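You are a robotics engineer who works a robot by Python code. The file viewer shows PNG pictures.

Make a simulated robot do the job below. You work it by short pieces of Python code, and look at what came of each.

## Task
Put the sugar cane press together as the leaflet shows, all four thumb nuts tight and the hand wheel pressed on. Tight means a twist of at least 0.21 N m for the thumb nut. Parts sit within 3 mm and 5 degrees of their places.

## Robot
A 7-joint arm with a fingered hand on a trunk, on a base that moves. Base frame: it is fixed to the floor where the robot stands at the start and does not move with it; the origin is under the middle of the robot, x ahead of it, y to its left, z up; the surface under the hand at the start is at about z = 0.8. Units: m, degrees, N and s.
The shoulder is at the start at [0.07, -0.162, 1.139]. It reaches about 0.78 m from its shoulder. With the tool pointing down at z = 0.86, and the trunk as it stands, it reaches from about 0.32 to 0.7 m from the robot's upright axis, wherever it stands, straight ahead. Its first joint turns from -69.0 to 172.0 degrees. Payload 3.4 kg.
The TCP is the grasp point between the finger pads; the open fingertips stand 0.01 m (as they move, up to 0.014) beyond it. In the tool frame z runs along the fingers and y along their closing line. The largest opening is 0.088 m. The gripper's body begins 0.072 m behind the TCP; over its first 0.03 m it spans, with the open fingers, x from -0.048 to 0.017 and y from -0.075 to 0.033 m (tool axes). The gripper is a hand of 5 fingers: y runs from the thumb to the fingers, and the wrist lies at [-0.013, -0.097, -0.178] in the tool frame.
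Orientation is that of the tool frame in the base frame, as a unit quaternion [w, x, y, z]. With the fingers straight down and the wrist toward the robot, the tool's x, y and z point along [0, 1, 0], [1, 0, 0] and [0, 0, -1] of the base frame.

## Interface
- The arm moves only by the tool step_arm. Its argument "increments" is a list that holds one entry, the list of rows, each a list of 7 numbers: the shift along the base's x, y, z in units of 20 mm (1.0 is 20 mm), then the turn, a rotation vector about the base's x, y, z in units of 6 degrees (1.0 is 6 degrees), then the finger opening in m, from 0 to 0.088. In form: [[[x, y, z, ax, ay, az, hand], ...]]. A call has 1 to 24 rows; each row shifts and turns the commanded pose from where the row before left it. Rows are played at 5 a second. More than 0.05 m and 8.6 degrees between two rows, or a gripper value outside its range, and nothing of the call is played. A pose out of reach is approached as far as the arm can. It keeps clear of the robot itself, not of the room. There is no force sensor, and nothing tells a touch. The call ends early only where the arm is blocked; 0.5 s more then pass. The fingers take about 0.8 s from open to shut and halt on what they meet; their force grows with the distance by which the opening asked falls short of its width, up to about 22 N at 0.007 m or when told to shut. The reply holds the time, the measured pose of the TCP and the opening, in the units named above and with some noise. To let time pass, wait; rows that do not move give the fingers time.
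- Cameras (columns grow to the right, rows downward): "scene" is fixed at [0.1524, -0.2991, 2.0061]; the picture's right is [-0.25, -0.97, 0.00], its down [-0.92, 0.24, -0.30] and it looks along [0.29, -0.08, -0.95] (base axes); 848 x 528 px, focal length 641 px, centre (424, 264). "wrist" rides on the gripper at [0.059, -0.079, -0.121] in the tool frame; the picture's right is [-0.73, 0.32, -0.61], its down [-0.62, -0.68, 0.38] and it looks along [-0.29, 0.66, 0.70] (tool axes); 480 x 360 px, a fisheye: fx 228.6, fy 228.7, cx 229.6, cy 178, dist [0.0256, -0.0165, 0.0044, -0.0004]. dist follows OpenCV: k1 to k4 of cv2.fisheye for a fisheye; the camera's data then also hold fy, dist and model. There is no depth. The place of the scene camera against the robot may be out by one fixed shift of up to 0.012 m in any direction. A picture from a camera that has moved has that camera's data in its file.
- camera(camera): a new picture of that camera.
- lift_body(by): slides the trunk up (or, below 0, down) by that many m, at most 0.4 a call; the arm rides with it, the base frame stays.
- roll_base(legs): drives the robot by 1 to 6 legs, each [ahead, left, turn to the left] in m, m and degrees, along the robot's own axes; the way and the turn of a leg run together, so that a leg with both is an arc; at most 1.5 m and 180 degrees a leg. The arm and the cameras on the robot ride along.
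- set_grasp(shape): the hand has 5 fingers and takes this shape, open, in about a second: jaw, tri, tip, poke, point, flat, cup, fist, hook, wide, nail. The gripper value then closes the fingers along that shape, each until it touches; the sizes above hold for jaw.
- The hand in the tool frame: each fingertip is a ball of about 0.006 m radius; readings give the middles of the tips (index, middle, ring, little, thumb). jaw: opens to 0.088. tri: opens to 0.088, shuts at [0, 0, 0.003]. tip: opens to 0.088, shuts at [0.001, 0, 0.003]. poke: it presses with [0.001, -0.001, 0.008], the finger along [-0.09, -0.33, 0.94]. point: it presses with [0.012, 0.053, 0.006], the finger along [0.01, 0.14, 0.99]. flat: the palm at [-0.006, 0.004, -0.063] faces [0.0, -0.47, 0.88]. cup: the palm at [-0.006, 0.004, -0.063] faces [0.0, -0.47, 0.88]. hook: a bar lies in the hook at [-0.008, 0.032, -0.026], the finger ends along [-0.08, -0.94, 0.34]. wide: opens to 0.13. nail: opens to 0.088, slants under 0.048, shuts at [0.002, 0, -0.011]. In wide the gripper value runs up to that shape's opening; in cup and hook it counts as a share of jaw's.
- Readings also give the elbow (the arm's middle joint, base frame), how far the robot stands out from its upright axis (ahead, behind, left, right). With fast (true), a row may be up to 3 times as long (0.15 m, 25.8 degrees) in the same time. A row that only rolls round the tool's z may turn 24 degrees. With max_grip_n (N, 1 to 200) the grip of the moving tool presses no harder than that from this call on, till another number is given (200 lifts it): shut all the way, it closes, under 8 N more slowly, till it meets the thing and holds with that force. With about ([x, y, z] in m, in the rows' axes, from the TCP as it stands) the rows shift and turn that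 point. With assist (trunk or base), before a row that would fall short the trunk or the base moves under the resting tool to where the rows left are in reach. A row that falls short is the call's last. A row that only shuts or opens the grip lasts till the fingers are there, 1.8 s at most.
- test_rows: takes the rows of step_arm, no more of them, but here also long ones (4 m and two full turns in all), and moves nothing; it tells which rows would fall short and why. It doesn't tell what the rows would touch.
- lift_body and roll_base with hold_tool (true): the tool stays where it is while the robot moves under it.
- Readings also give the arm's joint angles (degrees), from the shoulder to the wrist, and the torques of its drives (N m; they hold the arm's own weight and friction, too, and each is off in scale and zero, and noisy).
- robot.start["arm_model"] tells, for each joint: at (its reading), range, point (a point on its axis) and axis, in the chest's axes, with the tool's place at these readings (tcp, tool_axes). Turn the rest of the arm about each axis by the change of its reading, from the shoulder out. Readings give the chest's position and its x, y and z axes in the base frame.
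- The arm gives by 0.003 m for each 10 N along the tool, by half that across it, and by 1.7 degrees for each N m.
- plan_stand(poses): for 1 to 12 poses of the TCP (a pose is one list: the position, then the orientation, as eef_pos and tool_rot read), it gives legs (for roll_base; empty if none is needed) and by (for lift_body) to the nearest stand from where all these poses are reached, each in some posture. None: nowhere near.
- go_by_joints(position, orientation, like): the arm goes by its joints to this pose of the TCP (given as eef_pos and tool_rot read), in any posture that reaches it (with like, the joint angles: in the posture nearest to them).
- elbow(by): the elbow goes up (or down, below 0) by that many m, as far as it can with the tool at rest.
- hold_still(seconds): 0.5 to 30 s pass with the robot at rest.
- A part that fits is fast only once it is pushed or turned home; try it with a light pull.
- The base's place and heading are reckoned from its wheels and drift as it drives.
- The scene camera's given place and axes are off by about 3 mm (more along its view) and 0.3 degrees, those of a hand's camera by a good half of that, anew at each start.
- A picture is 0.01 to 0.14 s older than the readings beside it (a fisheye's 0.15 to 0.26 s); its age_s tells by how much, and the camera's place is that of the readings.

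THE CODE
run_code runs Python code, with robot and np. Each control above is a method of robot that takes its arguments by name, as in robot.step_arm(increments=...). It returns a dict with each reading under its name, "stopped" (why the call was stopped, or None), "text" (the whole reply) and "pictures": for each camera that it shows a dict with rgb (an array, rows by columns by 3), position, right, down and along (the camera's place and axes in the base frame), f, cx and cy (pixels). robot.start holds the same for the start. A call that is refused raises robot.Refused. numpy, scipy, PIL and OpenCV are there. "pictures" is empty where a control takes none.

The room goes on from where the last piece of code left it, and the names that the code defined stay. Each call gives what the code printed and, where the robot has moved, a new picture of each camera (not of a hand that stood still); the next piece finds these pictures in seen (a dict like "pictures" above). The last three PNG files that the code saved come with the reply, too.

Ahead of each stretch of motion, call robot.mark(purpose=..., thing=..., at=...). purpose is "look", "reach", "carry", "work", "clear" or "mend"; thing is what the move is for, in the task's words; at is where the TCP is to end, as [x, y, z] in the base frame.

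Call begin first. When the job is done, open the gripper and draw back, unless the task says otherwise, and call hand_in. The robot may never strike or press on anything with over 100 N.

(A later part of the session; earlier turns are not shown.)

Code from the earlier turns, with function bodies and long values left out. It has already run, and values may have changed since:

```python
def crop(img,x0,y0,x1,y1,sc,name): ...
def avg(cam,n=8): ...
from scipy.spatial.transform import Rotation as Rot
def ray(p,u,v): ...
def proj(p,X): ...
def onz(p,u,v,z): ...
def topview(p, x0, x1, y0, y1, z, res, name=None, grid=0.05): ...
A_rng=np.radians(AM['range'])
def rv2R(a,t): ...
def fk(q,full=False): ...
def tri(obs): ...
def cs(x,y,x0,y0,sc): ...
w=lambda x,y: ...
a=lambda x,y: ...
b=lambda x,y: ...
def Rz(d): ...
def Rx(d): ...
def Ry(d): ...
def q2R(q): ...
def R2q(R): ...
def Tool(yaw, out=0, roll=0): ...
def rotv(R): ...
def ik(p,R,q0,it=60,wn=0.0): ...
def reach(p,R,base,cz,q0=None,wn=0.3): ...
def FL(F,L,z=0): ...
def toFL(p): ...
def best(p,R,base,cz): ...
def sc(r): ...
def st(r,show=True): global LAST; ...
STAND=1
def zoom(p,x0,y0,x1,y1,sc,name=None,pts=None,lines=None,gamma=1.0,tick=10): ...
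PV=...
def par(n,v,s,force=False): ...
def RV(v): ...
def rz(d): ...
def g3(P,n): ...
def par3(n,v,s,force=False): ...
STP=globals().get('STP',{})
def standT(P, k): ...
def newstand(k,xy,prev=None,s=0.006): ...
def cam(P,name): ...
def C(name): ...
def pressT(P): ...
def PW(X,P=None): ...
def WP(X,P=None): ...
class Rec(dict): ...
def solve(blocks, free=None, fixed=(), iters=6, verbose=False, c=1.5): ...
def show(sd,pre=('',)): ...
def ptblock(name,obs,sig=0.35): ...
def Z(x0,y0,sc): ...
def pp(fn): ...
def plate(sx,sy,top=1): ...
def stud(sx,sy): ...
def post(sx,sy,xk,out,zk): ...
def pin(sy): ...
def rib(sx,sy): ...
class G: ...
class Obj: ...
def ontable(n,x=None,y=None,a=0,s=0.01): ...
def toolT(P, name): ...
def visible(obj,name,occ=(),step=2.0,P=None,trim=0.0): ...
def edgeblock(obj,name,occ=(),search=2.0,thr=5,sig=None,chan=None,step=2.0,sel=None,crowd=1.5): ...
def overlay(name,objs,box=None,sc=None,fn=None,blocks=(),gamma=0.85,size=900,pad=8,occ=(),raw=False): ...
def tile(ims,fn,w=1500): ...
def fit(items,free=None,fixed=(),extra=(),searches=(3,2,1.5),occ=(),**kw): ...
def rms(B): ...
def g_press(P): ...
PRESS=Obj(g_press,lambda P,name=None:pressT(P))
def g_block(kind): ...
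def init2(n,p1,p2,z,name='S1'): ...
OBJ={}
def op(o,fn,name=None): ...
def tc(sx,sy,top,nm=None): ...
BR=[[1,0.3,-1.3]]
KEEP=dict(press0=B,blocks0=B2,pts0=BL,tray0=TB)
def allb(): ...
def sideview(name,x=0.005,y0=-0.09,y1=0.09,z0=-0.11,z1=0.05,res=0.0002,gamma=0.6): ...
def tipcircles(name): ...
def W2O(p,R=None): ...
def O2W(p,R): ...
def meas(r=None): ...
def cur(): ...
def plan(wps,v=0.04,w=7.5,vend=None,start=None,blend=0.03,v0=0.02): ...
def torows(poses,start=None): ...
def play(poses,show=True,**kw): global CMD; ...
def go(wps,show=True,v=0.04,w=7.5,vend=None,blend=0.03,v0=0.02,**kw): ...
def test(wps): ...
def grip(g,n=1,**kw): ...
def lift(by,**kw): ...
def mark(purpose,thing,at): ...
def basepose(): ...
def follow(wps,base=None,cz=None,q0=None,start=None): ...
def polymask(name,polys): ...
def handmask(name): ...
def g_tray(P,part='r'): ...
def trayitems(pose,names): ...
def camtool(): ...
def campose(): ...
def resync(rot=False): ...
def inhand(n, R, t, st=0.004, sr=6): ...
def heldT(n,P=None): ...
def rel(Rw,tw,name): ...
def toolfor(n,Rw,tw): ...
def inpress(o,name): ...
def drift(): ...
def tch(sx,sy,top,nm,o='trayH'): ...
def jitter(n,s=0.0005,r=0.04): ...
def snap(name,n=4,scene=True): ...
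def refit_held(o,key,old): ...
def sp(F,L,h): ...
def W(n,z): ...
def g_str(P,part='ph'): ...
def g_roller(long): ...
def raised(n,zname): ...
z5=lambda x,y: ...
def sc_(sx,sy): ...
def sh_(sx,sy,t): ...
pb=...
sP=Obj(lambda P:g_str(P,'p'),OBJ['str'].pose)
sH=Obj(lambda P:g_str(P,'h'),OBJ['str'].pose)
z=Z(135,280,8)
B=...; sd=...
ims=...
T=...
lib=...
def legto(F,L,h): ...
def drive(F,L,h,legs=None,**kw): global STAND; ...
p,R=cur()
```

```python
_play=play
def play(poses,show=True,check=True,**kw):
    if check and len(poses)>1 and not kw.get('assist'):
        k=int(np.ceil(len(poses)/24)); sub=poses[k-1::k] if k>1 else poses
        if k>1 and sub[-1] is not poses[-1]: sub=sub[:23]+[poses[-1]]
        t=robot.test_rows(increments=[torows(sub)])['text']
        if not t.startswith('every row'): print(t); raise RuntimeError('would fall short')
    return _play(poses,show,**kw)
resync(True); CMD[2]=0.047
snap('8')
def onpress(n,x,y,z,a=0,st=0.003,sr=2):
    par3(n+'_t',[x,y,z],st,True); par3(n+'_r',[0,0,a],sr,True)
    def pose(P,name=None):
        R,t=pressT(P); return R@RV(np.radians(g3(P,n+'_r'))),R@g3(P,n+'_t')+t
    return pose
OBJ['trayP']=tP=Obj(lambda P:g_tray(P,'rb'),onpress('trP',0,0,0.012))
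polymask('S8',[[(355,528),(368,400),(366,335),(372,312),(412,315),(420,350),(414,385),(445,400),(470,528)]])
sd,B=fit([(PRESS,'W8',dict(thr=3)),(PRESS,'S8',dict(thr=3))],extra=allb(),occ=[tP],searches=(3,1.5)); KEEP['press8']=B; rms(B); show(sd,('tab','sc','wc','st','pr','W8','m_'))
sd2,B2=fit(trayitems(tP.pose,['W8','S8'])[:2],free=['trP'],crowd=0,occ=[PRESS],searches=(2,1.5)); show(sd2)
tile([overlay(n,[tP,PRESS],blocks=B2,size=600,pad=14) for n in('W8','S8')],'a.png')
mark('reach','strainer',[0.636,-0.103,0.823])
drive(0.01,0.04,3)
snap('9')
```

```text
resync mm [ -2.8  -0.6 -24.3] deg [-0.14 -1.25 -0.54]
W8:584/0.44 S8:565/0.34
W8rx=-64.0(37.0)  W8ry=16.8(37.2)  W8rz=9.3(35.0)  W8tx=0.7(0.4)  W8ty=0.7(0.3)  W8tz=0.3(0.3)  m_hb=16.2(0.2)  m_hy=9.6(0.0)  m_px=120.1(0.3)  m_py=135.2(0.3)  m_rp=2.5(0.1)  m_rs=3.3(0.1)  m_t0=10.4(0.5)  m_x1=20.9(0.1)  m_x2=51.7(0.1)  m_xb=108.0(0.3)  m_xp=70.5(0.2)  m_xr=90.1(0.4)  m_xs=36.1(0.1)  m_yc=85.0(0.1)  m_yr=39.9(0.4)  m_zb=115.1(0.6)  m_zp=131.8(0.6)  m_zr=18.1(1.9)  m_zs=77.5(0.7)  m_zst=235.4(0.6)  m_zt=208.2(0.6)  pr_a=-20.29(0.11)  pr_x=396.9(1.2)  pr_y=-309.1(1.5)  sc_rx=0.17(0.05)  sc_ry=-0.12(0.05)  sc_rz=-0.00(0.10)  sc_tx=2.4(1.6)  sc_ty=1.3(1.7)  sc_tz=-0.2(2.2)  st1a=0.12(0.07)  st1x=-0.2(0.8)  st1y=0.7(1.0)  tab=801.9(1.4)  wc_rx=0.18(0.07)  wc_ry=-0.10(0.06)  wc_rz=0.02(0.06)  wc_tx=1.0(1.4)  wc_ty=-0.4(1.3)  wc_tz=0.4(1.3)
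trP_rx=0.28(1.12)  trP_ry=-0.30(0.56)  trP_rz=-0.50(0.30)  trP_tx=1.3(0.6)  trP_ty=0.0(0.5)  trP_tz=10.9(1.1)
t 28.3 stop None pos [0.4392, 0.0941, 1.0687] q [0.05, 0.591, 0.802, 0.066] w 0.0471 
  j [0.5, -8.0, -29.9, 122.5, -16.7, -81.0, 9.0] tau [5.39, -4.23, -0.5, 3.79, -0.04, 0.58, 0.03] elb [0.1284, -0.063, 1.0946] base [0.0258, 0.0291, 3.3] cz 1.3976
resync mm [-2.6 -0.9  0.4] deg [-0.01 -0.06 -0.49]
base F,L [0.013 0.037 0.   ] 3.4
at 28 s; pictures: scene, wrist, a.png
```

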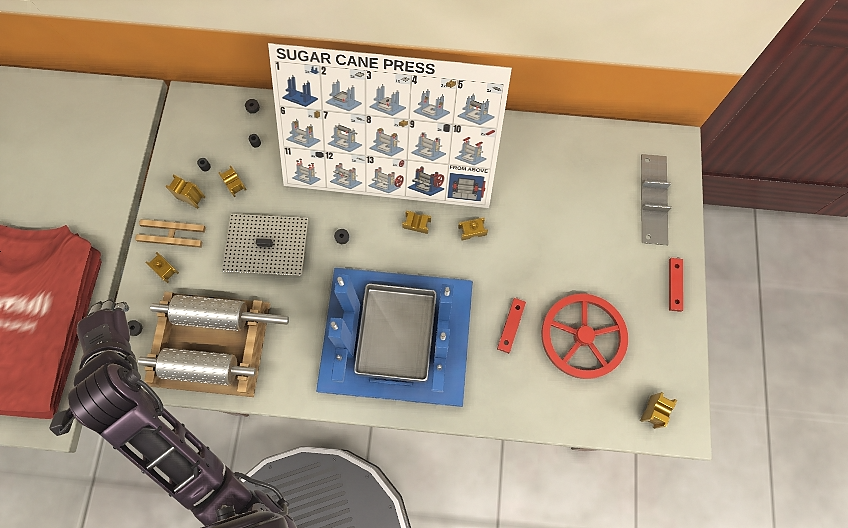

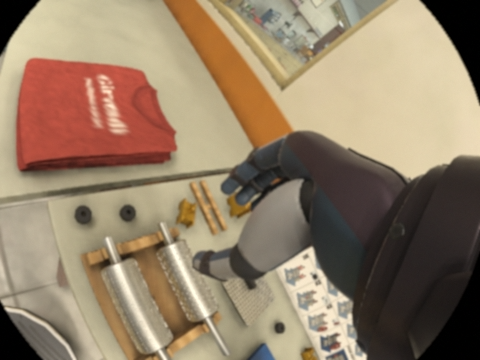

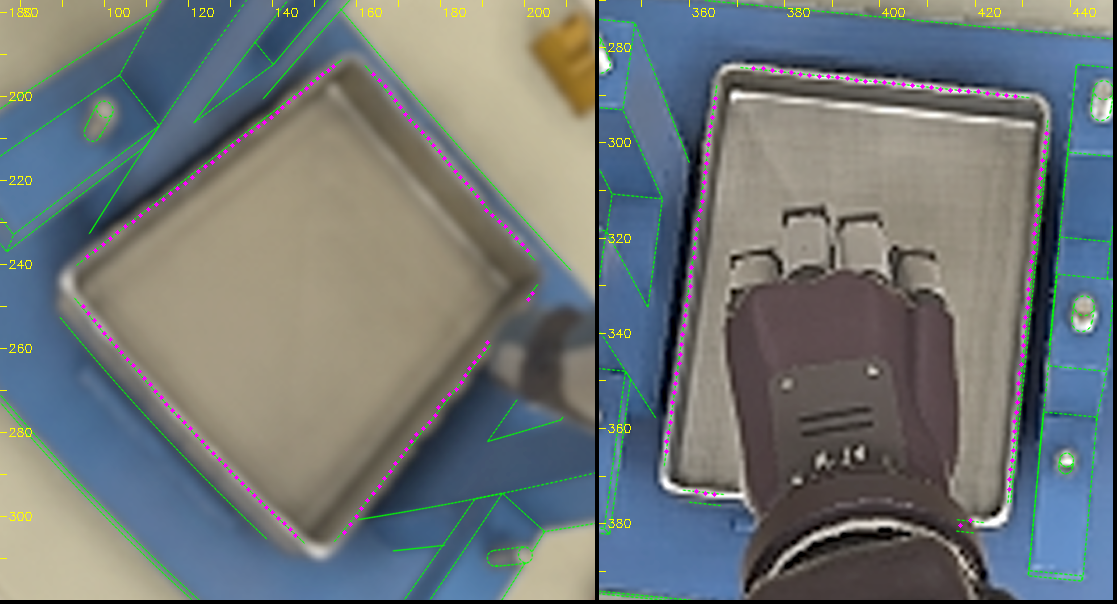

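```python
lib=r'''
def g_nut(P):
    g=G(); g.cyl((0,0,0),2,0,P['nu_h'],P['nu_r'],n=20); return g
def g_spring(P):
    g=G(); g.cyl((0,0,0),2,0,P['sp_h'],P['sp_r'],n=16); return g
def roundon(n,x,y):
    par(n+'_x',x,0.006,True); par(n+'_y',y,0.006,True)
    return lambda P,name=None:(np.eye(3),np.array([P[n+'_x'],P[n+'_y'],P['tab']]))
def inview(o,name,m=6):
    I,T,u,tg=visible(o,name,[PRESS]); return len(u)>m
'''
exec(lib); open('lib8.py','w').write(lib)
for n,v,s in [('nu_h',.013,.004),('nu_r',.015,.002),('sp_h',.024,.005),('sp_r',.011,.002)]: par(n,v,s)
for k,uv in dict(nA=(342,236),nB=(252,106),nC=(133.5,328),nD=(116,369.5),sA=(204,164),sB=(254.5,140.5)).items():
    X=onz(C('S1'),*uv,PV['tab']+(0.007 if k[0]=='n' else 0.012)); OBJ[k]=Obj(g_nut if k[0]=='n' else g_spring,roundon(k,X[0],X[1]))
DK=dict(thr=12,step=1.0,crowd=0)
items=[(OBJ[k],n,DK) for k,ns in dict(nA=['S1','W0','W1','W9'],nB=['S1','W0','W5','W8'],nC=['S1','W9'],nD=['S1','W9'],sA=['S1','W0','W5','W6','W7','W8'],sB=['S1','W0','W5','W8']).items() for n in ns]
items+=[(OBJ['tB'],'W9',dict(chan=BR,thr=8,step=1.0,crowd=0)),(OBJ['lA'],'W9',dict(chan=BR,thr=8,step=1.0,crowd=0)),(PRESS,'W9',dict(thr=4))]
sd,B=fit(items,free=['n','s'+'p_','sA','sB','st2'],searches=(4,2.5))
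sd,B=fit(items,extra=allb(),searches=(1.5,)); KEEP['nuts0']=B; show(sd,('n','s','tab','wc','W9t')); rms(B)
tile([overlay(it[1],[it[0]],blocks=B,size=180,pad=4) for it in items[:-1]],'a.png')
Rs,ts=OBJ['str'].pose(PV); ya=PV['str_a']
GR=Tool(ya); Gp=ts+[0,0,PV['sr_z']+0.0115]+GR@[0.002,0,0]
follow([(Gp+[0,0,0.28],GR)]); test([(Gp+[0,0,0.28],GR)]);
```

```text
W9tx=0.0(0.5)  W9ty=0.0(0.5)  W9tz=-0.3(0.4)  nA_x=618.8(1.0)  nA_y=-252.5(1.3)  nB_x=955.9(1.3)  nB_y=-131.8(1.6)  nC_x=538.1(1.2)  nC_y=171.7(1.5)  nD_x=466.7(1.2)  nD_y=212.0(1.5)  nu_h=5.2(0.4)  nu_r=15.3(0.1)  sA_x=841.6(1.2)  sA_y=-12.6(1.6)  sB_x=869.3(1.2)  sB_y=-123.2(1.5)  sc_rx=0.17(0.05)  sc_ry=-0.15(0.05)  sc_rz=-0.03(0.09)  sc_tx=2.4(1.5)  sc_ty=1.5(1.5)  sc_tz=0.0(2.1)  sp_h=18.8(0.5)  sp_r=10.3(0.1)  st1a=0.19(0.06)  st1x=-0.8(0.8)  st1y=0.3(0.9)  st2a=0.12(0.09)  st2x=3.0(1.0)  st2y=4.9(1.3)  tab=801.5(1.3)  wc_rx=0.18(0.07)  wc_ry=-0.13(0.06)  wc_rz=-0.06(0.05)  wc_tx=1.0(1.3)  wc_ty=-0.0(1.1)  wc_tz=0.9(1.2)
S1:65/0.31 W0:64/0.53 W1:65/1.00 W9:54/1.16 S1:62/0.44 W0:46/0.86 W5:34/0.83 W8:30/0.34 S1:80/0.39 W9:81/0.59 S1:83/0.48 W9:89/0.31 S1:56/0.36 W0:31/0.45 W5:28/0.74 W6:33/0.78 W7:33/0.82 W8:24/1.08 S1:51/0.36 W0:27/0.33 W5:26/0.47 W8:22/0.98 W9:80/0.68 W9:26/0.55 W9:25/0.76
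[ 64  35 -59  58  95 -69 -58] err 0.0 0.0 margin 12 j 6 elb [ 0.363 -0.263  1.294]
would fall short: row 1 (row 1: the arm would meet the robot's body; short by 0.275 m and 55.0 degrees; another posture of the arm reaches the last pose; with assist the robot looks for a place from which the rows are in reach)
fingertips at the last pose, as now bent (base frame): [[0.637, -0.075, 1.103], [0.651, -0.08, 1.104], [0.663, -0.084, 1.107], [0.676, -0.086, 1.117], [0.623, -0.134, 1.105]]
at 28 s; pictures: scene, wrist, a.png
```

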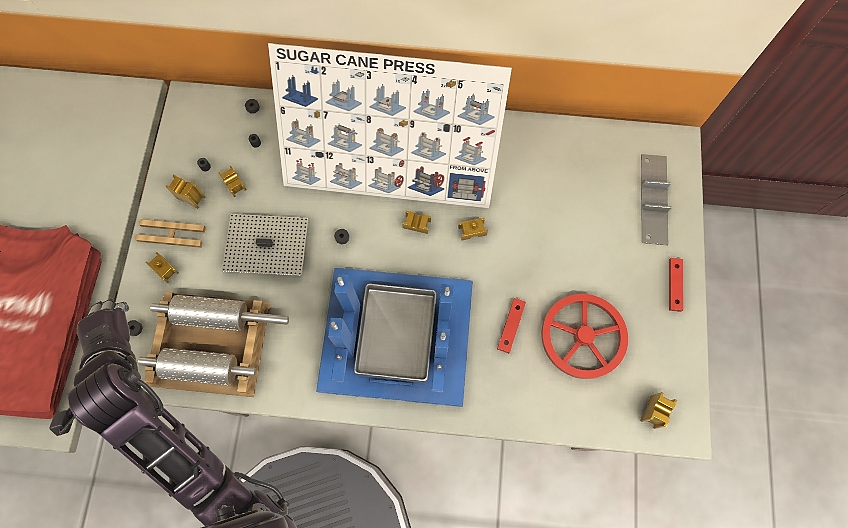

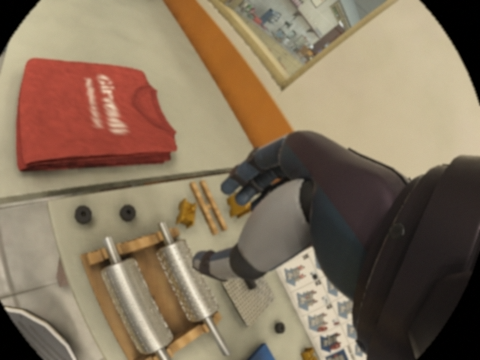

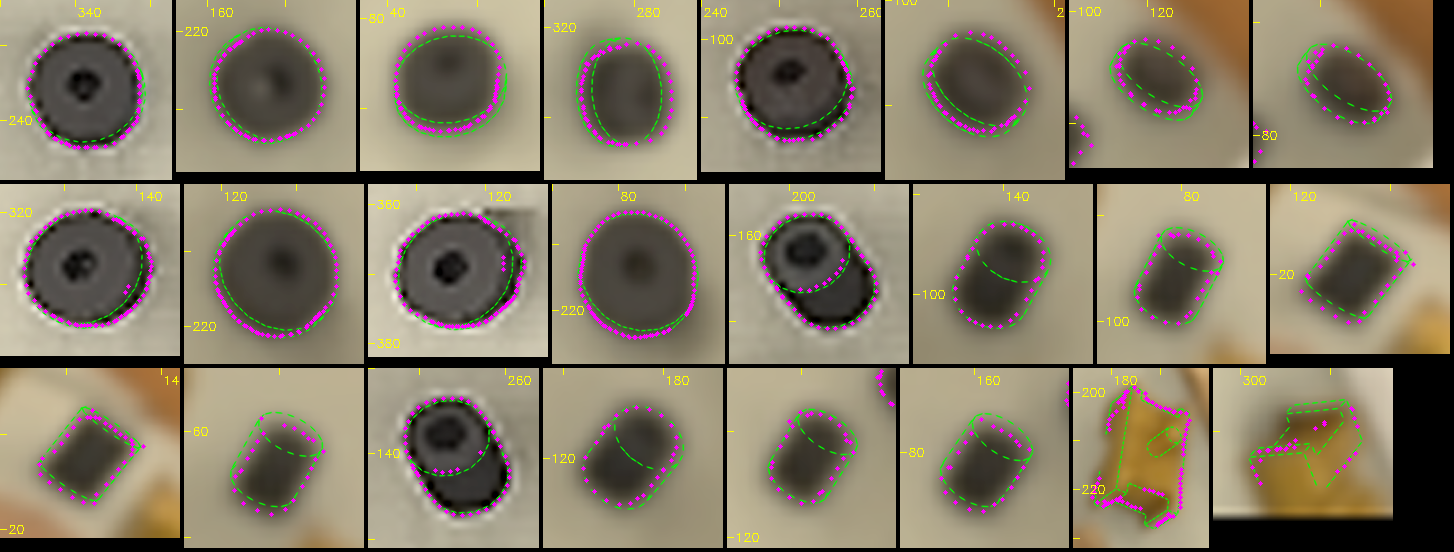

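```python
src=open('lib3.py').read()
src=src.replace("crowd=1.5,ridge=0):","crowd=1.5,ridge=0,sil=False,lin=None):")
src=src.replace("    if chan is not None: img=","    if lin or (lin is None and name[0]=='W' and chan is None and not ridge): img=(img/255)**2.2\n    if chan is not None: img=")
src=src.replace("    if len(I):\n        if crowd:","""    if len(I):
        if sil:
            c=cam(PV,name); cov=[obj.hides(PV,name,c['position'],c['position']+3*ray(c,*(u+s_*nr*0.9).T)) for s_ in(1,-1)]; ok&=cov[0]!=cov[1]
        if crowd and not sil:""")
src=src.replace("        if ridge: g=","        if img.max()<=1.001: g=g*255/2.2/np.maximum(pr.mean((1,2)),0.02)[:,None]**(1.2/2.2)\n        if ridge: g=")
open('lib3.py','w').write(src); exec(src); PRESS=Obj(g_press,lambda P,name=None:pressT(P))
del KEEP['nuts0']
DK=dict(thr=12,step=1.0,sil=True); BK=dict(chan=BR,thr=8,step=1.0,crowd=0)
items=[(it[0],it[1],DK) if it[2].get('thr')==12 else it for it in items]
PV['nu_h']=0.012
sd,B=fit(items,free=['n','sp_','sA','sB','st2'],searches=(2.5,1.5))
sd,B=fit(items,extra=allb(),searches=(1.5,)); show(sd,('n','s','tab','wc','W9t')); rms(B)
tile([overlay(it[1],[it[0]],blocks=B,size=180,pad=4) for it in items[:16]],'a.png')
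def tests(paths):
    for wps in paths:
        ps=plan(wps); k=int(np.ceil(len(ps)/24)); sub=ps[k-1::k] if k>1 else ps
        print(len(ps),robot.test_rows(increments=[torows(sub)])['text'].split('\n')[0][:230])
Pg=Gp+[0,0,0.28]
tests([[([0.52,-0.05,1.06],Tool(0,5)),(Pg,GR)],[([0.6,-0.12,1.07],Tool(10,0)),(Pg,GR)],[([0.55,0.0,1.0],Tool(15,0)),(Pg-[0,0,0.1],GR)],[(Pg-[0,0,0.12],GR)],[([0.5,-0.08,1.07],Tool(-5,0)),([0.58,-0.11,1.08],Tool(30,0)),(Pg,GR)]])
```

```text
W9tx=0.0(0.5)  W9ty=0.0(0.5)  W9tz=-0.6(0.4)  nA_x=618.3(1.1)  nA_y=-252.3(1.3)  nB_x=954.9(1.3)  nB_y=-131.8(1.6)  nC_x=537.7(1.2)  nC_y=171.4(1.5)  nD_x=466.4(1.2)  nD_y=211.7(1.5)  nu_h=10.1(0.4)  nu_r=14.8(0.1)  sA_x=842.0(1.2)  sA_y=-12.3(1.6)  sB_x=869.7(1.2)  sB_y=-122.9(1.5)  sc_rx=0.18(0.05)  sc_ry=-0.14(0.05)  sc_rz=-0.03(0.09)  sc_tx=2.6(1.5)  sc_ty=1.5(1.5)  sc_tz=0.6(2.1)  sp_h=18.5(0.5)  sp_r=10.8(0.1)  st1a=0.21(0.06)  st1x=-1.0(0.8)  st1y=0.2(0.9)  st2a=0.10(0.09)  st2x=3.4(1.0)  st2y=4.7(1.3)  tab=801.1(1.3)  wc_rx=0.16(0.07)  wc_ry=-0.14(0.06)  wc_rz=-0.08(0.05)  wc_tx=0.8(1.3)  wc_ty=-0.1(1.1)  wc_tz=1.1(1.2)
S1:57/0.21 W0:55/0.28 W1:47/0.38 W9:40/0.25 S1:56/0.18 W0:37/0.26 W5:31/0.29 W8:30/0.55 S1:63/0.19 W9:62/0.17 S1:68/0.18 W9:75/0.32 S1:46/0.22 W0:32/0.33 W5:26/0.33 W6:30/0.37 W7:28/0.43 W8:26/0.62 S1:46/0.22 W0:30/0.43 W5:26/0.30 W8:26/0.56 W9:77/0.63 W9:25/0.53 W9:25/0.27
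14 would fall short: row 1, 2, 3, 4, 5, 6, 7, 8, 9, 10, 11, 12, 13, 14 (row 1: the arm would meet the robot's body; short by 0.023 m and 2.0 degrees; another posture of the arm reaches the last pose; with assist the robot looks for a
16 would fall short: row 1, 2, 3, 4, 5, 6, 7, 8, 9, 10, 11, 12, 13, 14, 15, 16 (row 1: the arm would meet the robot's body; short by 0.023 m and 1.0 degrees; another posture of the arm reaches the last pose; with assist the robot loo
12 every row is in reach
9 every row is in reach
16 would fall short: row 1, 2, 3, 4, 5, 7, 8, 9, 10, 11, 12, 13, 14, 15, 16 (row 1: the arm would meet the robot's body; short by 0.026 m and 3.0 degrees; another posture of the arm reaches the last pose; with assist the robot looks
at 28 s; pictures: scene, wrist, a.png
```

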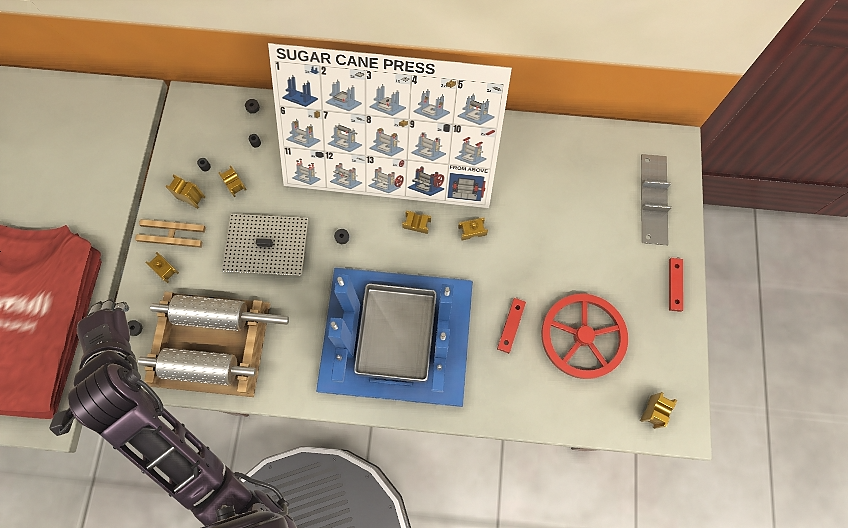

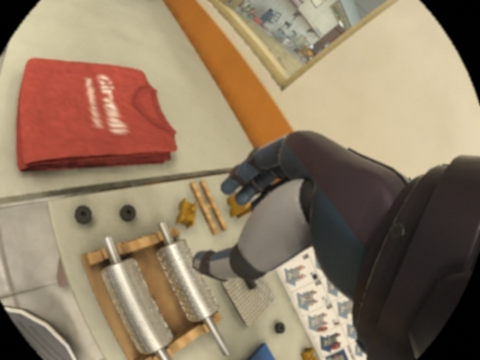

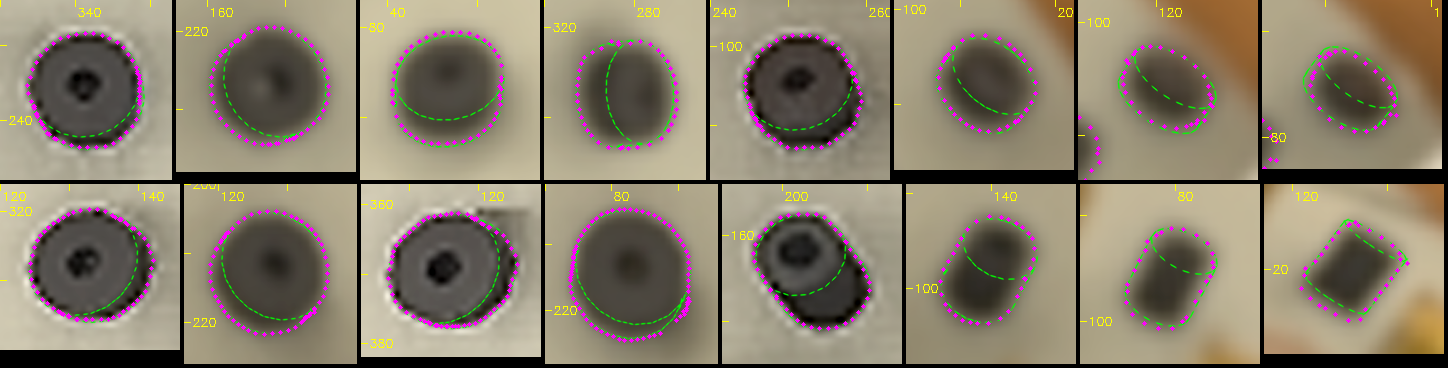

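```python
lib=r'''
def sdbox(X,lo,hi):
    d=np.maximum(lo-X,X-hi); return np.linalg.norm(np.maximum(d,0),axis=1)+np.minimum(d.max(1),0)
TOPZ=0.236
def obst():
    L=[]
    for sy in(1,-1):
        y0,y1=sy*0.085-0.0096,sy*0.085+0.0096
        for sx in(1,-1):
            L.append(([min(sx*.021,sx*.052),y0,0],[max(sx*.021,sx*.052),y1,.209])); L.append(([sx*.036-.004,sy*.085-.004,0],[sx*.036+.004,sy*.085+.004,TOPZ]))
        L.append(([-.108,y0,.099],[-.05,y1,.116])); L.append(([-.074,sy*.085-.003,.11],[-.067,sy*.085+.003,.133])); L.append(([-.03,y0,0],[.03,y1,.078]))
    L.append(([-1,-1,-1],[1,1,0]))
    return [(np.array(a),np.array(b)) for a,b in L]+EXTRA
EXTRA=globals().get('EXTRA',[])
def clear(X,r):
    Xp=WP(X); return float(min((sdbox(Xp,a,b)-r).min() for a,b in obst()))
def armspheres(q,base,cz):
    p,R,pts,axs=fk(q,True); Rb=Rz(base[2]); o=np.array([base[0],base[1],cz]); pts=pts@Rb.T+o; p=Rb@p+o; R=Rb@R; X=[];r=[]
    for a,b,ra,rb in((pts[1],pts[3],.055,.055),(pts[3],pts[4],.055,.045),(pts[4],pts[5],.045,.04),(pts[5],p+R@[-.013,-.048,-.113],.04,.034)):
        for s in np.linspace(0,1,8): X.append(a+(b-a)*s); r.append(ra+(rb-ra)*s)
    X.append(p+R@[.059,-.079,-.125]); r.append(0.02)
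    return np.array(X),np.array(r),pts
def swivels(p,R,base,cz,n=16,show=True):
    Rb=Rz(base[2]); pc=Rb.T@(np.array(p)-np.array([base[0],base[1],cz])); Rc=Rb.T@R; out=[]
    r0=best(p,R,base,cz)
    if r0['err']>1.5: return out
    for sg in(1,-1):
        q=np.radians(r0['q']); prev=None
        for k in range(n):
            q,e,a=ik(pc,Rc,q,12)
            if e>0.001 or a>0.3: break
            X,r,pts=armspheres(q,base,cz); m=np.degrees(np.minimum(q-A_rng[:,0],A_rng[:,1]-q))
            out.append((sg*k,np.degrees(q).round().astype(int),pts[3].round(3),int(m.min()),round(clear(X,r)*1e3)))
            if m.min()<0.5 and k>0: break
            pp_,RR,P_,ax=fk(q,True); J=np.vstack([np.cross(ax,pp_-P_).T,ax.T]); nv=np.linalg.svd(J)[2][-1]
            nv=nv*(sg*np.sign(nv[2]+1e-9) if prev is None else np.sign(nv@prev)); prev=nv; q=q+0.3*nv
    out.sort(key=lambda t:t[0])
    if show:
        for o in out[::2]: print('   ',o[1],'elb',o[2],'margin',o[3],'clear',o[4])
    return out
def nowclear():
    X,r,pts=armspheres(np.radians(LAST['joint angles']),basepose(),LAST['chest position'][2]); return round(clear(X,r)*1e3)
'''
exec(lib); open('lib9.py','w').write(lib)
KEEP['nuts0']=B
for roll,cz in((0,1.2),(-8,1.26),(-8,1.29)):
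    print(roll,cz); swivels(Gp,Tool(ya,0,roll),basepose(),cz)
```

```text
0 1.2
    [  81   27 -128   43  164  -45  -89] elb [ 0.393 -0.227  1.139] margin 0 clear 16
    [  76   30 -111   43  145  -48  -82] elb [ 0.385 -0.236  1.122] margin 18 clear 2
    [ 68  31 -89  43 123 -53 -75] elb [ 0.375 -0.241  1.098] margin 27 clear -19
    [ 60  29 -65  43 101 -61 -71] elb [ 0.366 -0.236  1.071] margin 19 clear -36
    [ 57  27 -53  43  91 -66 -70] elb [ 0.362 -0.229  1.058] margin 15 clear -37
    [ 51  21 -28  43  70 -75 -72] elb [ 0.356 -0.207  1.036] margin 6 clear -49
-8 1.26
    [  73   26 -124   42  164  -34  -99] elb [ 0.383 -0.222  1.159] margin 0 clear 18
    [  69   28 -113   42  150  -36  -93] elb [ 0.378 -0.227  1.15 ] margin 13 clear 10
    [ 63  29 -92  42 126 -41 -84] elb [ 0.366 -0.233  1.13 ] margin 37 clear -6
    [ 55  28 -69  42 104 -48 -79] elb [ 0.354 -0.23   1.106] margin 33 clear -22
    [ 51  27 -57  42  93 -52 -79] elb [ 0.349 -0.224  1.094] margin 28 clear -26
    [ 46  21 -32  42  72 -61 -80] elb [ 0.34  -0.205  1.072] margin 20 clear -38
    [ 43  14  -8  42  52 -69 -85] elb [ 0.337 -0.177  1.058] margin 11 clear -19
    [ 43   5  16  42  30 -76 -93] elb [ 0.34  -0.145  1.056] margin 5 clear 8
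    [  47   -2   39   42    9  -79 -102] elb [ 0.349 -0.115  1.066] margin 2 clear 38
    [  53   -7   63   42  -12  -79 -112] elb [ 0.363 -0.094  1.086] margin 2 clear 55
    [  61   -9   88   42  -32  -75 -120] elb [ 0.378 -0.086  1.112] margin 5 clear 63
    [  69   -8  112   42  -53  -69 -128] elb [ 0.392 -0.09   1.14 ] margin 12 clear 67
-8 1.29
    [  65   21 -118   27  164  -40 -103] elb [ 0.377 -0.193  1.153] margin 0 clear 20
    [  63   22 -106   27  150  -42  -99] elb [ 0.373 -0.196  1.147] margin 14 clear 14
    [ 58  22 -84  27 125 -45 -94] elb [ 0.366 -0.197  1.135] margin 25 clear 4
    [ 53  21 -60  27 102 -50 -91] elb [ 0.359 -0.193  1.123] margin 25 clear -3
    [ 51  19 -48  27  90 -53 -90] elb [ 0.356 -0.189  1.117] margin 25 clear -3
    [ 48  15 -23  27  68 -59 -92] elb [ 0.352 -0.177  1.107] margin 21 clear -5
    [ 47  10   1  27  45 -64 -96] elb [ 0.351 -0.161  1.102] margin 16 clear 6
    [  48    5   26   27   23  -68 -101] elb [ 0.355 -0.144  1.104] margin 13 clear 23
    [  51    0   51   27    1  -69 -108] elb [ 0.361 -0.13   1.112] margin 11 clear 42
    [  56   -2   75   27  -21  -68 -115] elb [ 0.37  -0.122  1.124] margin 12 clear 52
    [  61   -2  100   27  -43  -65 -121] elb [ 0.378 -0.121  1.138] margin 16 clear 57
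    [  66    0  125   27  -66  -60 -125] elb [ 0.385 -0.127  1.152] margin 21 clear 59
at 28 s; pictures: none, as the robot has not moved
```

```python
lib=r'''
_p0,_R0,_pts0,_ax0=fk(np.zeros(7),True); S_=_pts0[1]; E_=np.array([0.0287,0,-0.3088]); W_=np.array([0,0,-0.570]); WT=np.array([-0.0126,-0.0969,-0.1778])
_q4=np.radians(np.linspace(12.2,150,300)); _w4=np.array([E_+rv2R([0,-1,0],a)@(W_-E_) for a in _q4]); _d4=np.linalg.norm(_w4,axis=1)
_psi=np.radians(np.arange(0,360,8))
def cik(p,R,base,cz,obs=True):
    Rb=rz(base[2]); o=np.array([base[0],base[1],cz]); pc=Rb.T@(np.array(p)-o); Rc=Rb.T@R; w=pc+Rc@WT-S_; d=np.linalg.norm(w)
    if d>_d4[0]-0.002 or d<_d4[-1]: return None
    q4=np.interp(-d,-_d4,_q4); R4=rv2R([0,-1,0],q4); w0=E_+R4@(W_-E_); a=w0/np.linalg.norm(w0); b=w/d; c=np.cross(a,b); Rr=rv2R(c/(np.linalg.norm(c)+1e-12),np.arccos(np.clip(a@b,-1,1)))
    R3=Rot.from_rotvec(_psi[:,None]*b).as_matrix()@Rr
    e=-Rot.from_matrix(R3).as_euler('YXZ'); e2=np.c_[e[:,0]+np.pi,np.pi-e[:,1],e[:,2]+np.pi]; e2=(e2+np.pi)%(2*np.pi)-np.pi
    mg=lambda q,sl:np.minimum(q-A_rng[sl,0],A_rng[sl,1]-q).min(1)
    e=np.where((mg(e,slice(0,3))>=mg(e2,slice(0,3)))[:,None],e,e2)
    Rw=np.swapaxes(R3@R4,1,2)@Rc@_R0.T; f=-Rot.from_matrix(Rw).as_euler('ZYZ')   # q6<=0 branch
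    q=np.c_[e,np.full(len(e),q4),f]; m=np.degrees(mg(q,slice(0,7)))
    S=Rb@S_+o; E=(R3@E_+S_)@Rb.T+o; Wr=Rb@(w+S_)+o; F=((R3@(E_+R4@np.array([-0.0287,0,-0.0836])))+S_)@Rb.T+o
    cl=np.zeros(len(q))
    if obs:
        X=[];r=[]
        for A,B,ra,rb in((S[None],E,.055,.055),(E,F,.055,.045),(F,Wr[None],.045,.04)):
            for s in np.linspace(0.2,1,5): X.append(A+(B-A)*s); r.append(ra+(rb-ra)*s)
        h=np.array(p)+R@[-.013,-.048,-.113]
        for s in(0.5,1): X.append(np.tile(Wr+(h-Wr)*s,(len(q),1))); r.append(0.04-0.006*s)
        X.append(np.tile(np.array(p)+R@[.059,-.079,-.125],(len(q),1))); r.append(0.02)
        X=np.array(X); Xp=WP(X.reshape(-1,3)); D=np.min([sdbox(Xp,a_,b_) for a_,b_ in obst()],0).reshape(X.shape[:2])-np.array(r)[:,None]; cl=D.min(0)*1e3
    return np.degrees(q),m,cl,E
def judge(p,R,base,cz):
    r=cik(p,R,base,cz)
    if r is None: return None
    q,m,cl,E=r; ok=(q[:,2]<5)&(q[:,1]>0)&(m>0)
    if not ok.any(): return None
    good=ok&(m>=m[ok].max()*0.55)
    return int(m[ok].max()),int(cl[good].min()),int(cl[good].max())
def scan(T,stands,czs=None):
    for s in stands:
        out=[]
        for k,(p,R) in T.items():
            rs=[(judge(p,R,sp(*s),cz),cz) for cz in (czs or np.arange(1.0,1.451,0.05))]; rs=[r for r in rs if r[0]]
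            if not rs: out.append(k+':--'); continue
            r=max(rs,key=lambda r:min(r[0][0],25)+min(r[0][1],30)); out.append('%s:m%d c%d/%d z%.2f'%(k,*r[0],r[1]))
        print(s,' | '.join(out))
'''
exec(lib); open('lib10.py','w').write(lib)
import warnings; warnings.filterwarnings('ignore')
q,m,cl,E=cik(Gp,Tool(ya),basepose(),1.2); i=m.argmax(); print(q[i],m[i],cl[i],E[i],fk(np.radians(q[i]))[0])
T=dict(str=(Gp,Tool(72.3,0,-5)),over=(PW([0,0,0.28]),Tool(-20,0,-5)),pl=(PW([0,0,0.04]),Tool(-20,0,-5)),lB=(W('lB',0.012),Tool(-70.6)),insL=(PW([0,0.085,0.18]),Tool(70)),insLm=(PW([0,0.085,0.18]),Tool(-110)),mL=(W('mL',0.045),Tool(-41.4)),r1=([0.424,0.053,0.86],Tool(-20)))
scan(T,[(0.015,L,h) for L in(0.15,0.22,0.3) for h in(0,15,30)])
T=dict(lA=(W('lA',0.012),Tool(-28.5)),lAm=(W('lA',0.012),Tool(-28.5,-12)),insR=(PW([0,-0.085,0.18]),Tool(70)),insRm=(PW([0,-0.085,0.18]),Tool(-110)),tA=(W('tA',0.012),Tool(-1.6)),nA=(W('nA',0.012),Tool(-20)))
scan(T,[(0.015,L,h) for L in(-0.3,-0.2,-0.1,0,0.1,0.2) for h in(-20,0,20)])
```

```text
[ 69.994   31.1648 -93.5492  43.6544 126.9661 -52.1758 -75.7183] 28.82424441630835 -11.20075380718409 [ 0.3771 -0.2408  1.1032] [ 0.5956 -0.1725 -0.3728]
(0.015, 0.15, 0) str:m29 c-10/15 z1.25 | over:m29 c141/141 z1.45 | pl:m27 c8/8 z1.20 | lB:-- | insL:m28 c40/40 z1.25 | insLm:m3 c40/40 z1.25 | mL:-- | r1:m28 c137/137 z1.45
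(0.015, 0.15, 15) str:m31 c10/24 z1.30 | over:m29 c141/141 z1.45 | pl:m28 c8/8 z1.20 | lB:-- | insL:m28 c40/40 z1.30 | insLm:m9 c40/40 z1.15 | mL:m24 c122/122 z1.20 | r1:m28 c137/137 z1.45
(0.015, 0.15, 30) str:m31 c10/32 z1.30 | over:m19 c141/141 z1.40 | pl:m27 c8/8 z1.45 | lB:m15 c89/89 z1.15 | insL:m21 c40/40 z1.30 | insLm:m11 c40/40 z1.20 | mL:m28 c122/122 z1.25 | r1:m29 c137/137 z1.45
(0.015, 0.22, 0) str:m24 c16/29 z1.25 | over:m26 c141/141 z1.20 | pl:m26 c8/8 z1.00 | lB:-- | insL:m24 c40/40 z1.35 | insLm:m12 c40/40 z1.20 | mL:m22 c122/122 z1.15 | r1:m26 c137/137 z1.40
(0.015, 0.22, 15) str:m24 c37/46 z1.30 | over:m27 c141/141 z1.40 | pl:m26 c8/8 z1.15 | lB:m13 c89/89 z1.10 | insL:m21 c40/40 z1.45 | insLm:m17 c40/40 z1.20 | mL:m28 c122/122 z1.25 | r1:m29 c137/137 z1.40
(0.015, 0.22, 30) str:m24 c41/49 z1.30 | over:m25 c141/141 z1.35 | pl:m25 c8/8 z1.10 | lB:m22 c89/89 z1.20 | insL:m16 c40/40 z1.30 | insLm:m15 c40/40 z1.20 | mL:m28 c122/122 z1.25 | r1:m26 c137/137 z1.40
(0.015, 0.3, 0) str:m18 c29/41 z1.20 | over:m25 c141/141 z1.20 | pl:m28 c8/8 z1.00 | lB:m13 c89/89 z1.05 | insL:m11 c40/40 z1.35 | insLm:m21 c40/40 z1.25 | mL:m28 c122/122 z1.20 | r1:m25 c137/137 z1.35
(0.015, 0.3, 15) str:m19 c29/40 z1.20 | over:m27 c141/141 z1.35 | pl:m25 c8/8 z1.10 | lB:m20 c89/89 z1.15 | insL:m8 c40/40 z1.30 | insLm:m22 c40/40 z1.25 | mL:m26 c122/122 z1.20 | r1:m29 c137/137 z1.40
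(0.015, 0.3, 30) str:m18 c44/85 z1.15 | over:m20 c141/141 z1.45 | pl:m30 c8/8 z1.30 | lB:m25 c89/89 z1.20 | insL:m1 c40/40 z1.25 | insLm:m23 c40/40 z1.30 | mL:m25 c122/122 z1.00 | r1:m28 c137/137 z1.45
(0.015, -0.3, -20) lA:-- | lAm:-- | insR:m26 c40/40 z1.05 | insRm:-- | tA:m28 c62/62 z1.00 | nA:--
(0.015, -0.3, 0) lA:m23 c-22/-17 z1.05 | lAm:-- | insR:m29 c40/40 z1.05 | insRm:m1 c40/40 z1.20 | tA:m33 c62/62 z1.00 | nA:--
(0.015, -0.3, 20) lA:m21 c-3/6 z1.10 | lAm:m22 c17/22 z1.10 | insR:m25 c40/40 z1.05 | insRm:m0 c40/40 z1.35 | tA:m25 c62/62 z1.00 | nA:m23 c-29/-16 z1.10
(0.015, -0.2, -20) lA:-- | lAm:-- | insR:m27 c40/40 z1.10 | insRm:-- | tA:m36 c62/62 z1.00 | nA:--
(0.015, -0.2, 0) lA:m22 c-20/-11 z1.05 | lAm:m25 c-12/0 z1.10 | insR:m27 c40/40 z1.15 | insRm:-- | tA:m31 c62/62 z1.00 | nA:m25 c-31/-26 z1.20
(0.015, -0.2, 20) lA:m23 c-10/4 z1.10 | lAm:m24 c10/21 z1.10 | insR:m28 c40/40 z1.30 | insRm:m0 c40/40 z1.15 | tA:m38 c62/62 z1.00 | nA:m25 c-27/-10 z1.15
(0.015, -0.1, -20) lA:m32 c-42/-32 z1.10 | lAm:-- | insR:m26 c40/40 z1.15 | insRm:m5 c40/40 z1.45 | tA:m35 c59/62 z1.00 | nA:m15 c-32/-32 z1.00
(0.015, -0.1, 0) lA:m26 c-30/-21 z1.05 | lAm:m28 c-21/-4 z1.10 | insR:m27 c40/40 z1.25 | insRm:-- | tA:m33 c62/62 z1.00 | nA:m32 c-27/-17 z1.20
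(0.015, -0.1, 20) lA:m19 c4/27 z1.35 | lAm:m32 c-11/7 z1.15 | insR:m29 c40/40 z1.20 | insRm:m6 c40/40 z1.15 | tA:m43 c57/62 z1.00 | nA:m24 c-21/-11 z1.15
(0.015, 0, -20) lA:m23 c-15/17 z1.20 | lAm:m23 c-26/-11 z1.05 | insR:m26 c40/40 z1.30 | insRm:m6 c40/40 z1.45 | tA:m33 c22/27 z1.00 | nA:m29 c-31/-28 z1.05
(0.015, 0, 0) lA:m44 c-33/4 z1.25 | lAm:m38 c-28/9 z1.20 | insR:m26 c40/40 z1.25 | insRm:m10 c40/40 z1.20 | tA:m33 c37/48 z1.00 | nA:m31 c-30/-19 z1.15
(0.015, 0, 20) lA:m43 c-8/25 z1.30 | lAm:m43 c-12/39 z1.25 | insR:m24 c40/40 z1.30 | insRm:m11 c40/40 z1.20 | tA:m45 c32/38 z1.15 | nA:m22 c-24/-21 z1.00
(0.015, 0.1, -20) lA:m31 c0/25 z1.15 | lAm:-- | insR:m16 c40/40 z1.35 | insRm:m12 c40/40 z1.45 | tA:-- | nA:m33 c-37/-34 z1.05
(0.015, 0.1, 0) lA:m31 c17/28 z1.25 | lAm:m35 c2/18 z1.15 | insR:m16 c40/40 z1.30 | insRm:m17 c40/40 z1.25 | tA:m23 c-46/-44 z1.00 | nA:m25 c-31/-29 z1.00
(0.015, 0.1, 20) lA:m44 c15/38 z1.25 | lAm:m38 c16/45 z1.20 | insR:m12 c40/40 z1.30 | insRm:m19 c40/40 z1.25 | tA:m22 c-51/-43 z1.00 | nA:m40 c-31/-15 z1.10
(0.015, 0.2, -20) lA:m24 c-26/8 z1.00 | lAm:-- | insR:-- | insRm:m20 c40/40 z1.45 | tA:-- | nA:m37 c-43/-14 z1.25
(0.015, 0.2, 0) lA:m44 c15/24 z1.10 | lAm:-- | insR:-- | insRm:m27 c40/40 z1.30 | tA:-- | nA:m44 c-37/-17 z1.30
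(0.015, 0.2, 20) lA:m42 c22/23 z1.10 | lAm:m25 c-42/-39 z1.00 | insR:-- | insRm:m26 c40/40 z1.25 | tA:-- | nA:m32 c-17/-5 z1.35
at 28 s; pictures: none, as the robot has not moved
```

```python
GR=Tool(ya,0,-5); Gp=ts+[0,0,PV['sr_z']+0.012]+GR@[0.002,0,0]
Bs=(0.015,0.23,24)
for z_,cz in((0.17,1.398),(0.06,1.29),(0,1.29),(0,1.25)): print(judge(Gp+[0,0,z_],GR,sp(*Bs),cz))
mark('reach','strainer',Gp)
go([(Gp+[0,0,0.17],GR,0.046)])
print(nowclear())
drive(*Bs,hold_tool=True); print(nowclear())
snap('10')
```

```text
(26, 119, 119)
(26, 42, 72)
(24, 36, 47)
(26, 16, 31)
t 31.3 stop None pos [0.6341, -0.1039, 0.9972] q [0.044, 0.156, 0.987, -0.006] w 0.0464 
  j [47.6, 22.8, -32.5, 46.2, 71.8, -66.8, -73.7] tau [13.1, 3.02, 3.03, 3.23, 0.35, 0.06, 0.02] elb [0.3379, -0.2132, 1.2216] base [0.0259, 0.0293, 3.3] cz 1.397
  rows 9 err mm [3.4 4.1 0.1] deg [ 0.08 -0.12 -0.18]
109
t 35.8 stop None pos [0.6321, -0.1096, 0.9954] q [0.045, 0.157, 0.986, -0.006] w 0.0464 
  j [-2.0, 60.7, 4.0, 59.5, 101.6, -67.8, -91.2] tau [4.8, 12.07, 4.47, 1.9, 0.33, 0.04, 0.06] elb [0.3493, -0.1481, 1.246] base [0.0899, 0.2095, 23.6] cz 1.398
resync mm [ 1.8 -3.5 -1.2] deg [ 0.04 -0.27 -0.22]
base F,L [0.013 0.233 0.   ] 23.7
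120
at 36 s; pictures: scene, wrist
```

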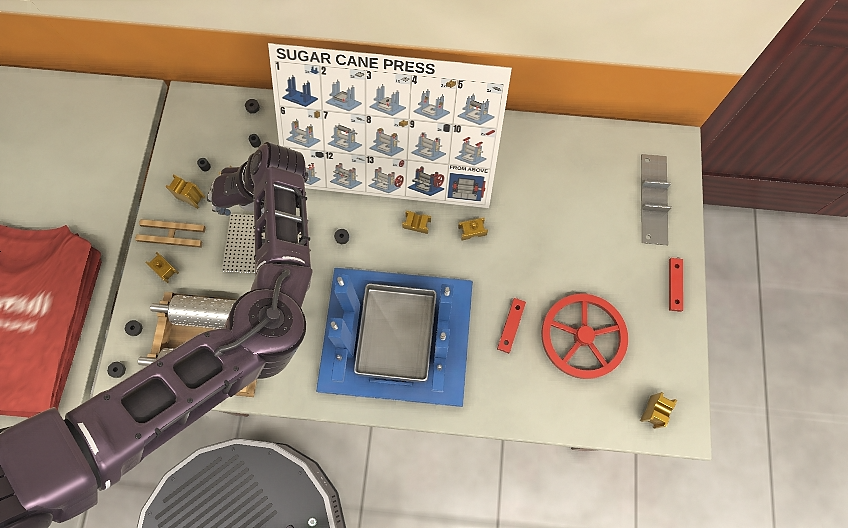

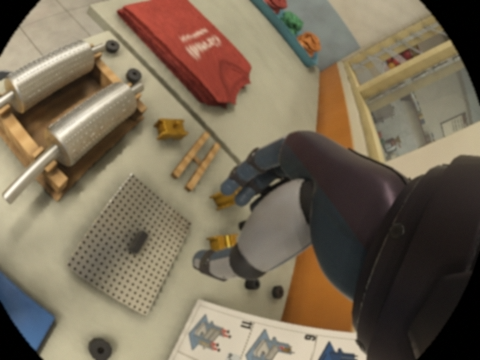

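```python
def locate(name,keys,extra_items=(),searches=(5,3,1.5),keep=True):
    its=[]
    for k in keys:
        o=PRESS if k=='press' else OBJ[k]
        if inview(o,name): its.append((o,name,dict(thr=3) if k=='press' else DK if k[0] in'ns' else BK))
    its+=list(extra_items)
    sd,B=fit(its,free=['st%d'%STAND,name+'t',name+'r'],searches=searches,occ=[PRESS]+OCC); show(sd,('st',name+'t')); rms(B)
    if keep: KEEP['loc'+name]=B
    return B
OCC=[]
sP=Obj(lambda P:g_str(P,'p'),OBJ['str'].pose); sH=Obj(lambda P:g_str(P,'h'),OBJ['str'].pose)
B=locate('W10',['nA','nB','nC','nD','tB','press'],[(sH,'W10',DK)])
sd,B2=fit([(sP,'W5'),(sP,'W0'),(sP,'W10',dict(thr=8))]+[(sH,n,DK) for n in('S7','W0','W5','W6','W7','W10')],extra=pb+allb(),searches=(1.5,)); show(sd,('sr','st','wc','tab')); rms(B2); KEEP['str']=B2+pb
overlay('W10',[OBJ['str'],PRESS]+[OBJ[k] for k in('nA','nB','nC','nD','tB','r1','r2','lB')],box=(0,20,300,360),size=1100,fn='a.png')
lift(-0.12); print(nowclear())
snap('11'); drift()
```

```text
W10tx=-0.0(0.5)  W10ty=-0.0(0.5)  W10tz=-1.7(0.3)  st3a=-0.21(0.05)  st3x=2.4(0.6)  st3y=4.3(0.8)
W10:32/0.27 W10:43/0.38 W10:49/0.33 W10:52/0.31 W10:110/0.68 W10:21/0.51 W10:0/0.00
sr_hh=16.6(0.9)  sr_hl=14.8(0.7)  sr_hw=5.2(0.8)  sr_l=78.1(0.3)  sr_w=60.6(0.3)  sr_z=12.8(0.9)  st1a=0.20(0.06)  st1x=-1.0(0.8)  st1y=0.3(0.9)  st2a=0.09(0.09)  st2x=3.5(1.0)  st2y=4.5(1.3)  st3a=-0.21(0.07)  st3x=3.4(1.5)  st3y=4.2(1.5)  str_a=72.34(0.26)  str_x=637.6(1.1)  str_y=-102.7(1.3)  tab=802.0(1.3)  wc_rx=0.12(0.06)  wc_ry=-0.13(0.05)  wc_rz=-0.06(0.05)  wc_tx=0.5(1.2)  wc_ty=-0.9(1.1)  wc_tz=1.4(1.1)
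W5:72/0.49 W0:77/0.28 W10:86/0.19 S7:0/0.00 W0:0/0.00 W5:0/0.00 W6:13/0.88 W7:13/0.24 W10:0/0.00
t 37.8 stop None pos [0.6309, -0.1092, 0.8778] q [0.046, 0.157, 0.986, -0.007] w 0.0464 
  j [-2.2, 60.7, 4.1, 59.7, 101.6, -67.8, -91.1] tau [4.91, 12.2, 4.31, 1.42, 0.32, -0.01, -0.04] elb [0.3489, -0.1493, 1.1272] base [0.0899, 0.2094, 23.6] cz 1.2778
  cmd-meas mm [-1.6  2.3  1.9]
29
cam-cmd [-0.9  2.   1.2] [0.04 0.05 0.  ] read-cam [-0.7  0.3  0.7]
at 38 s; pictures: scene, wrist, a.png
```

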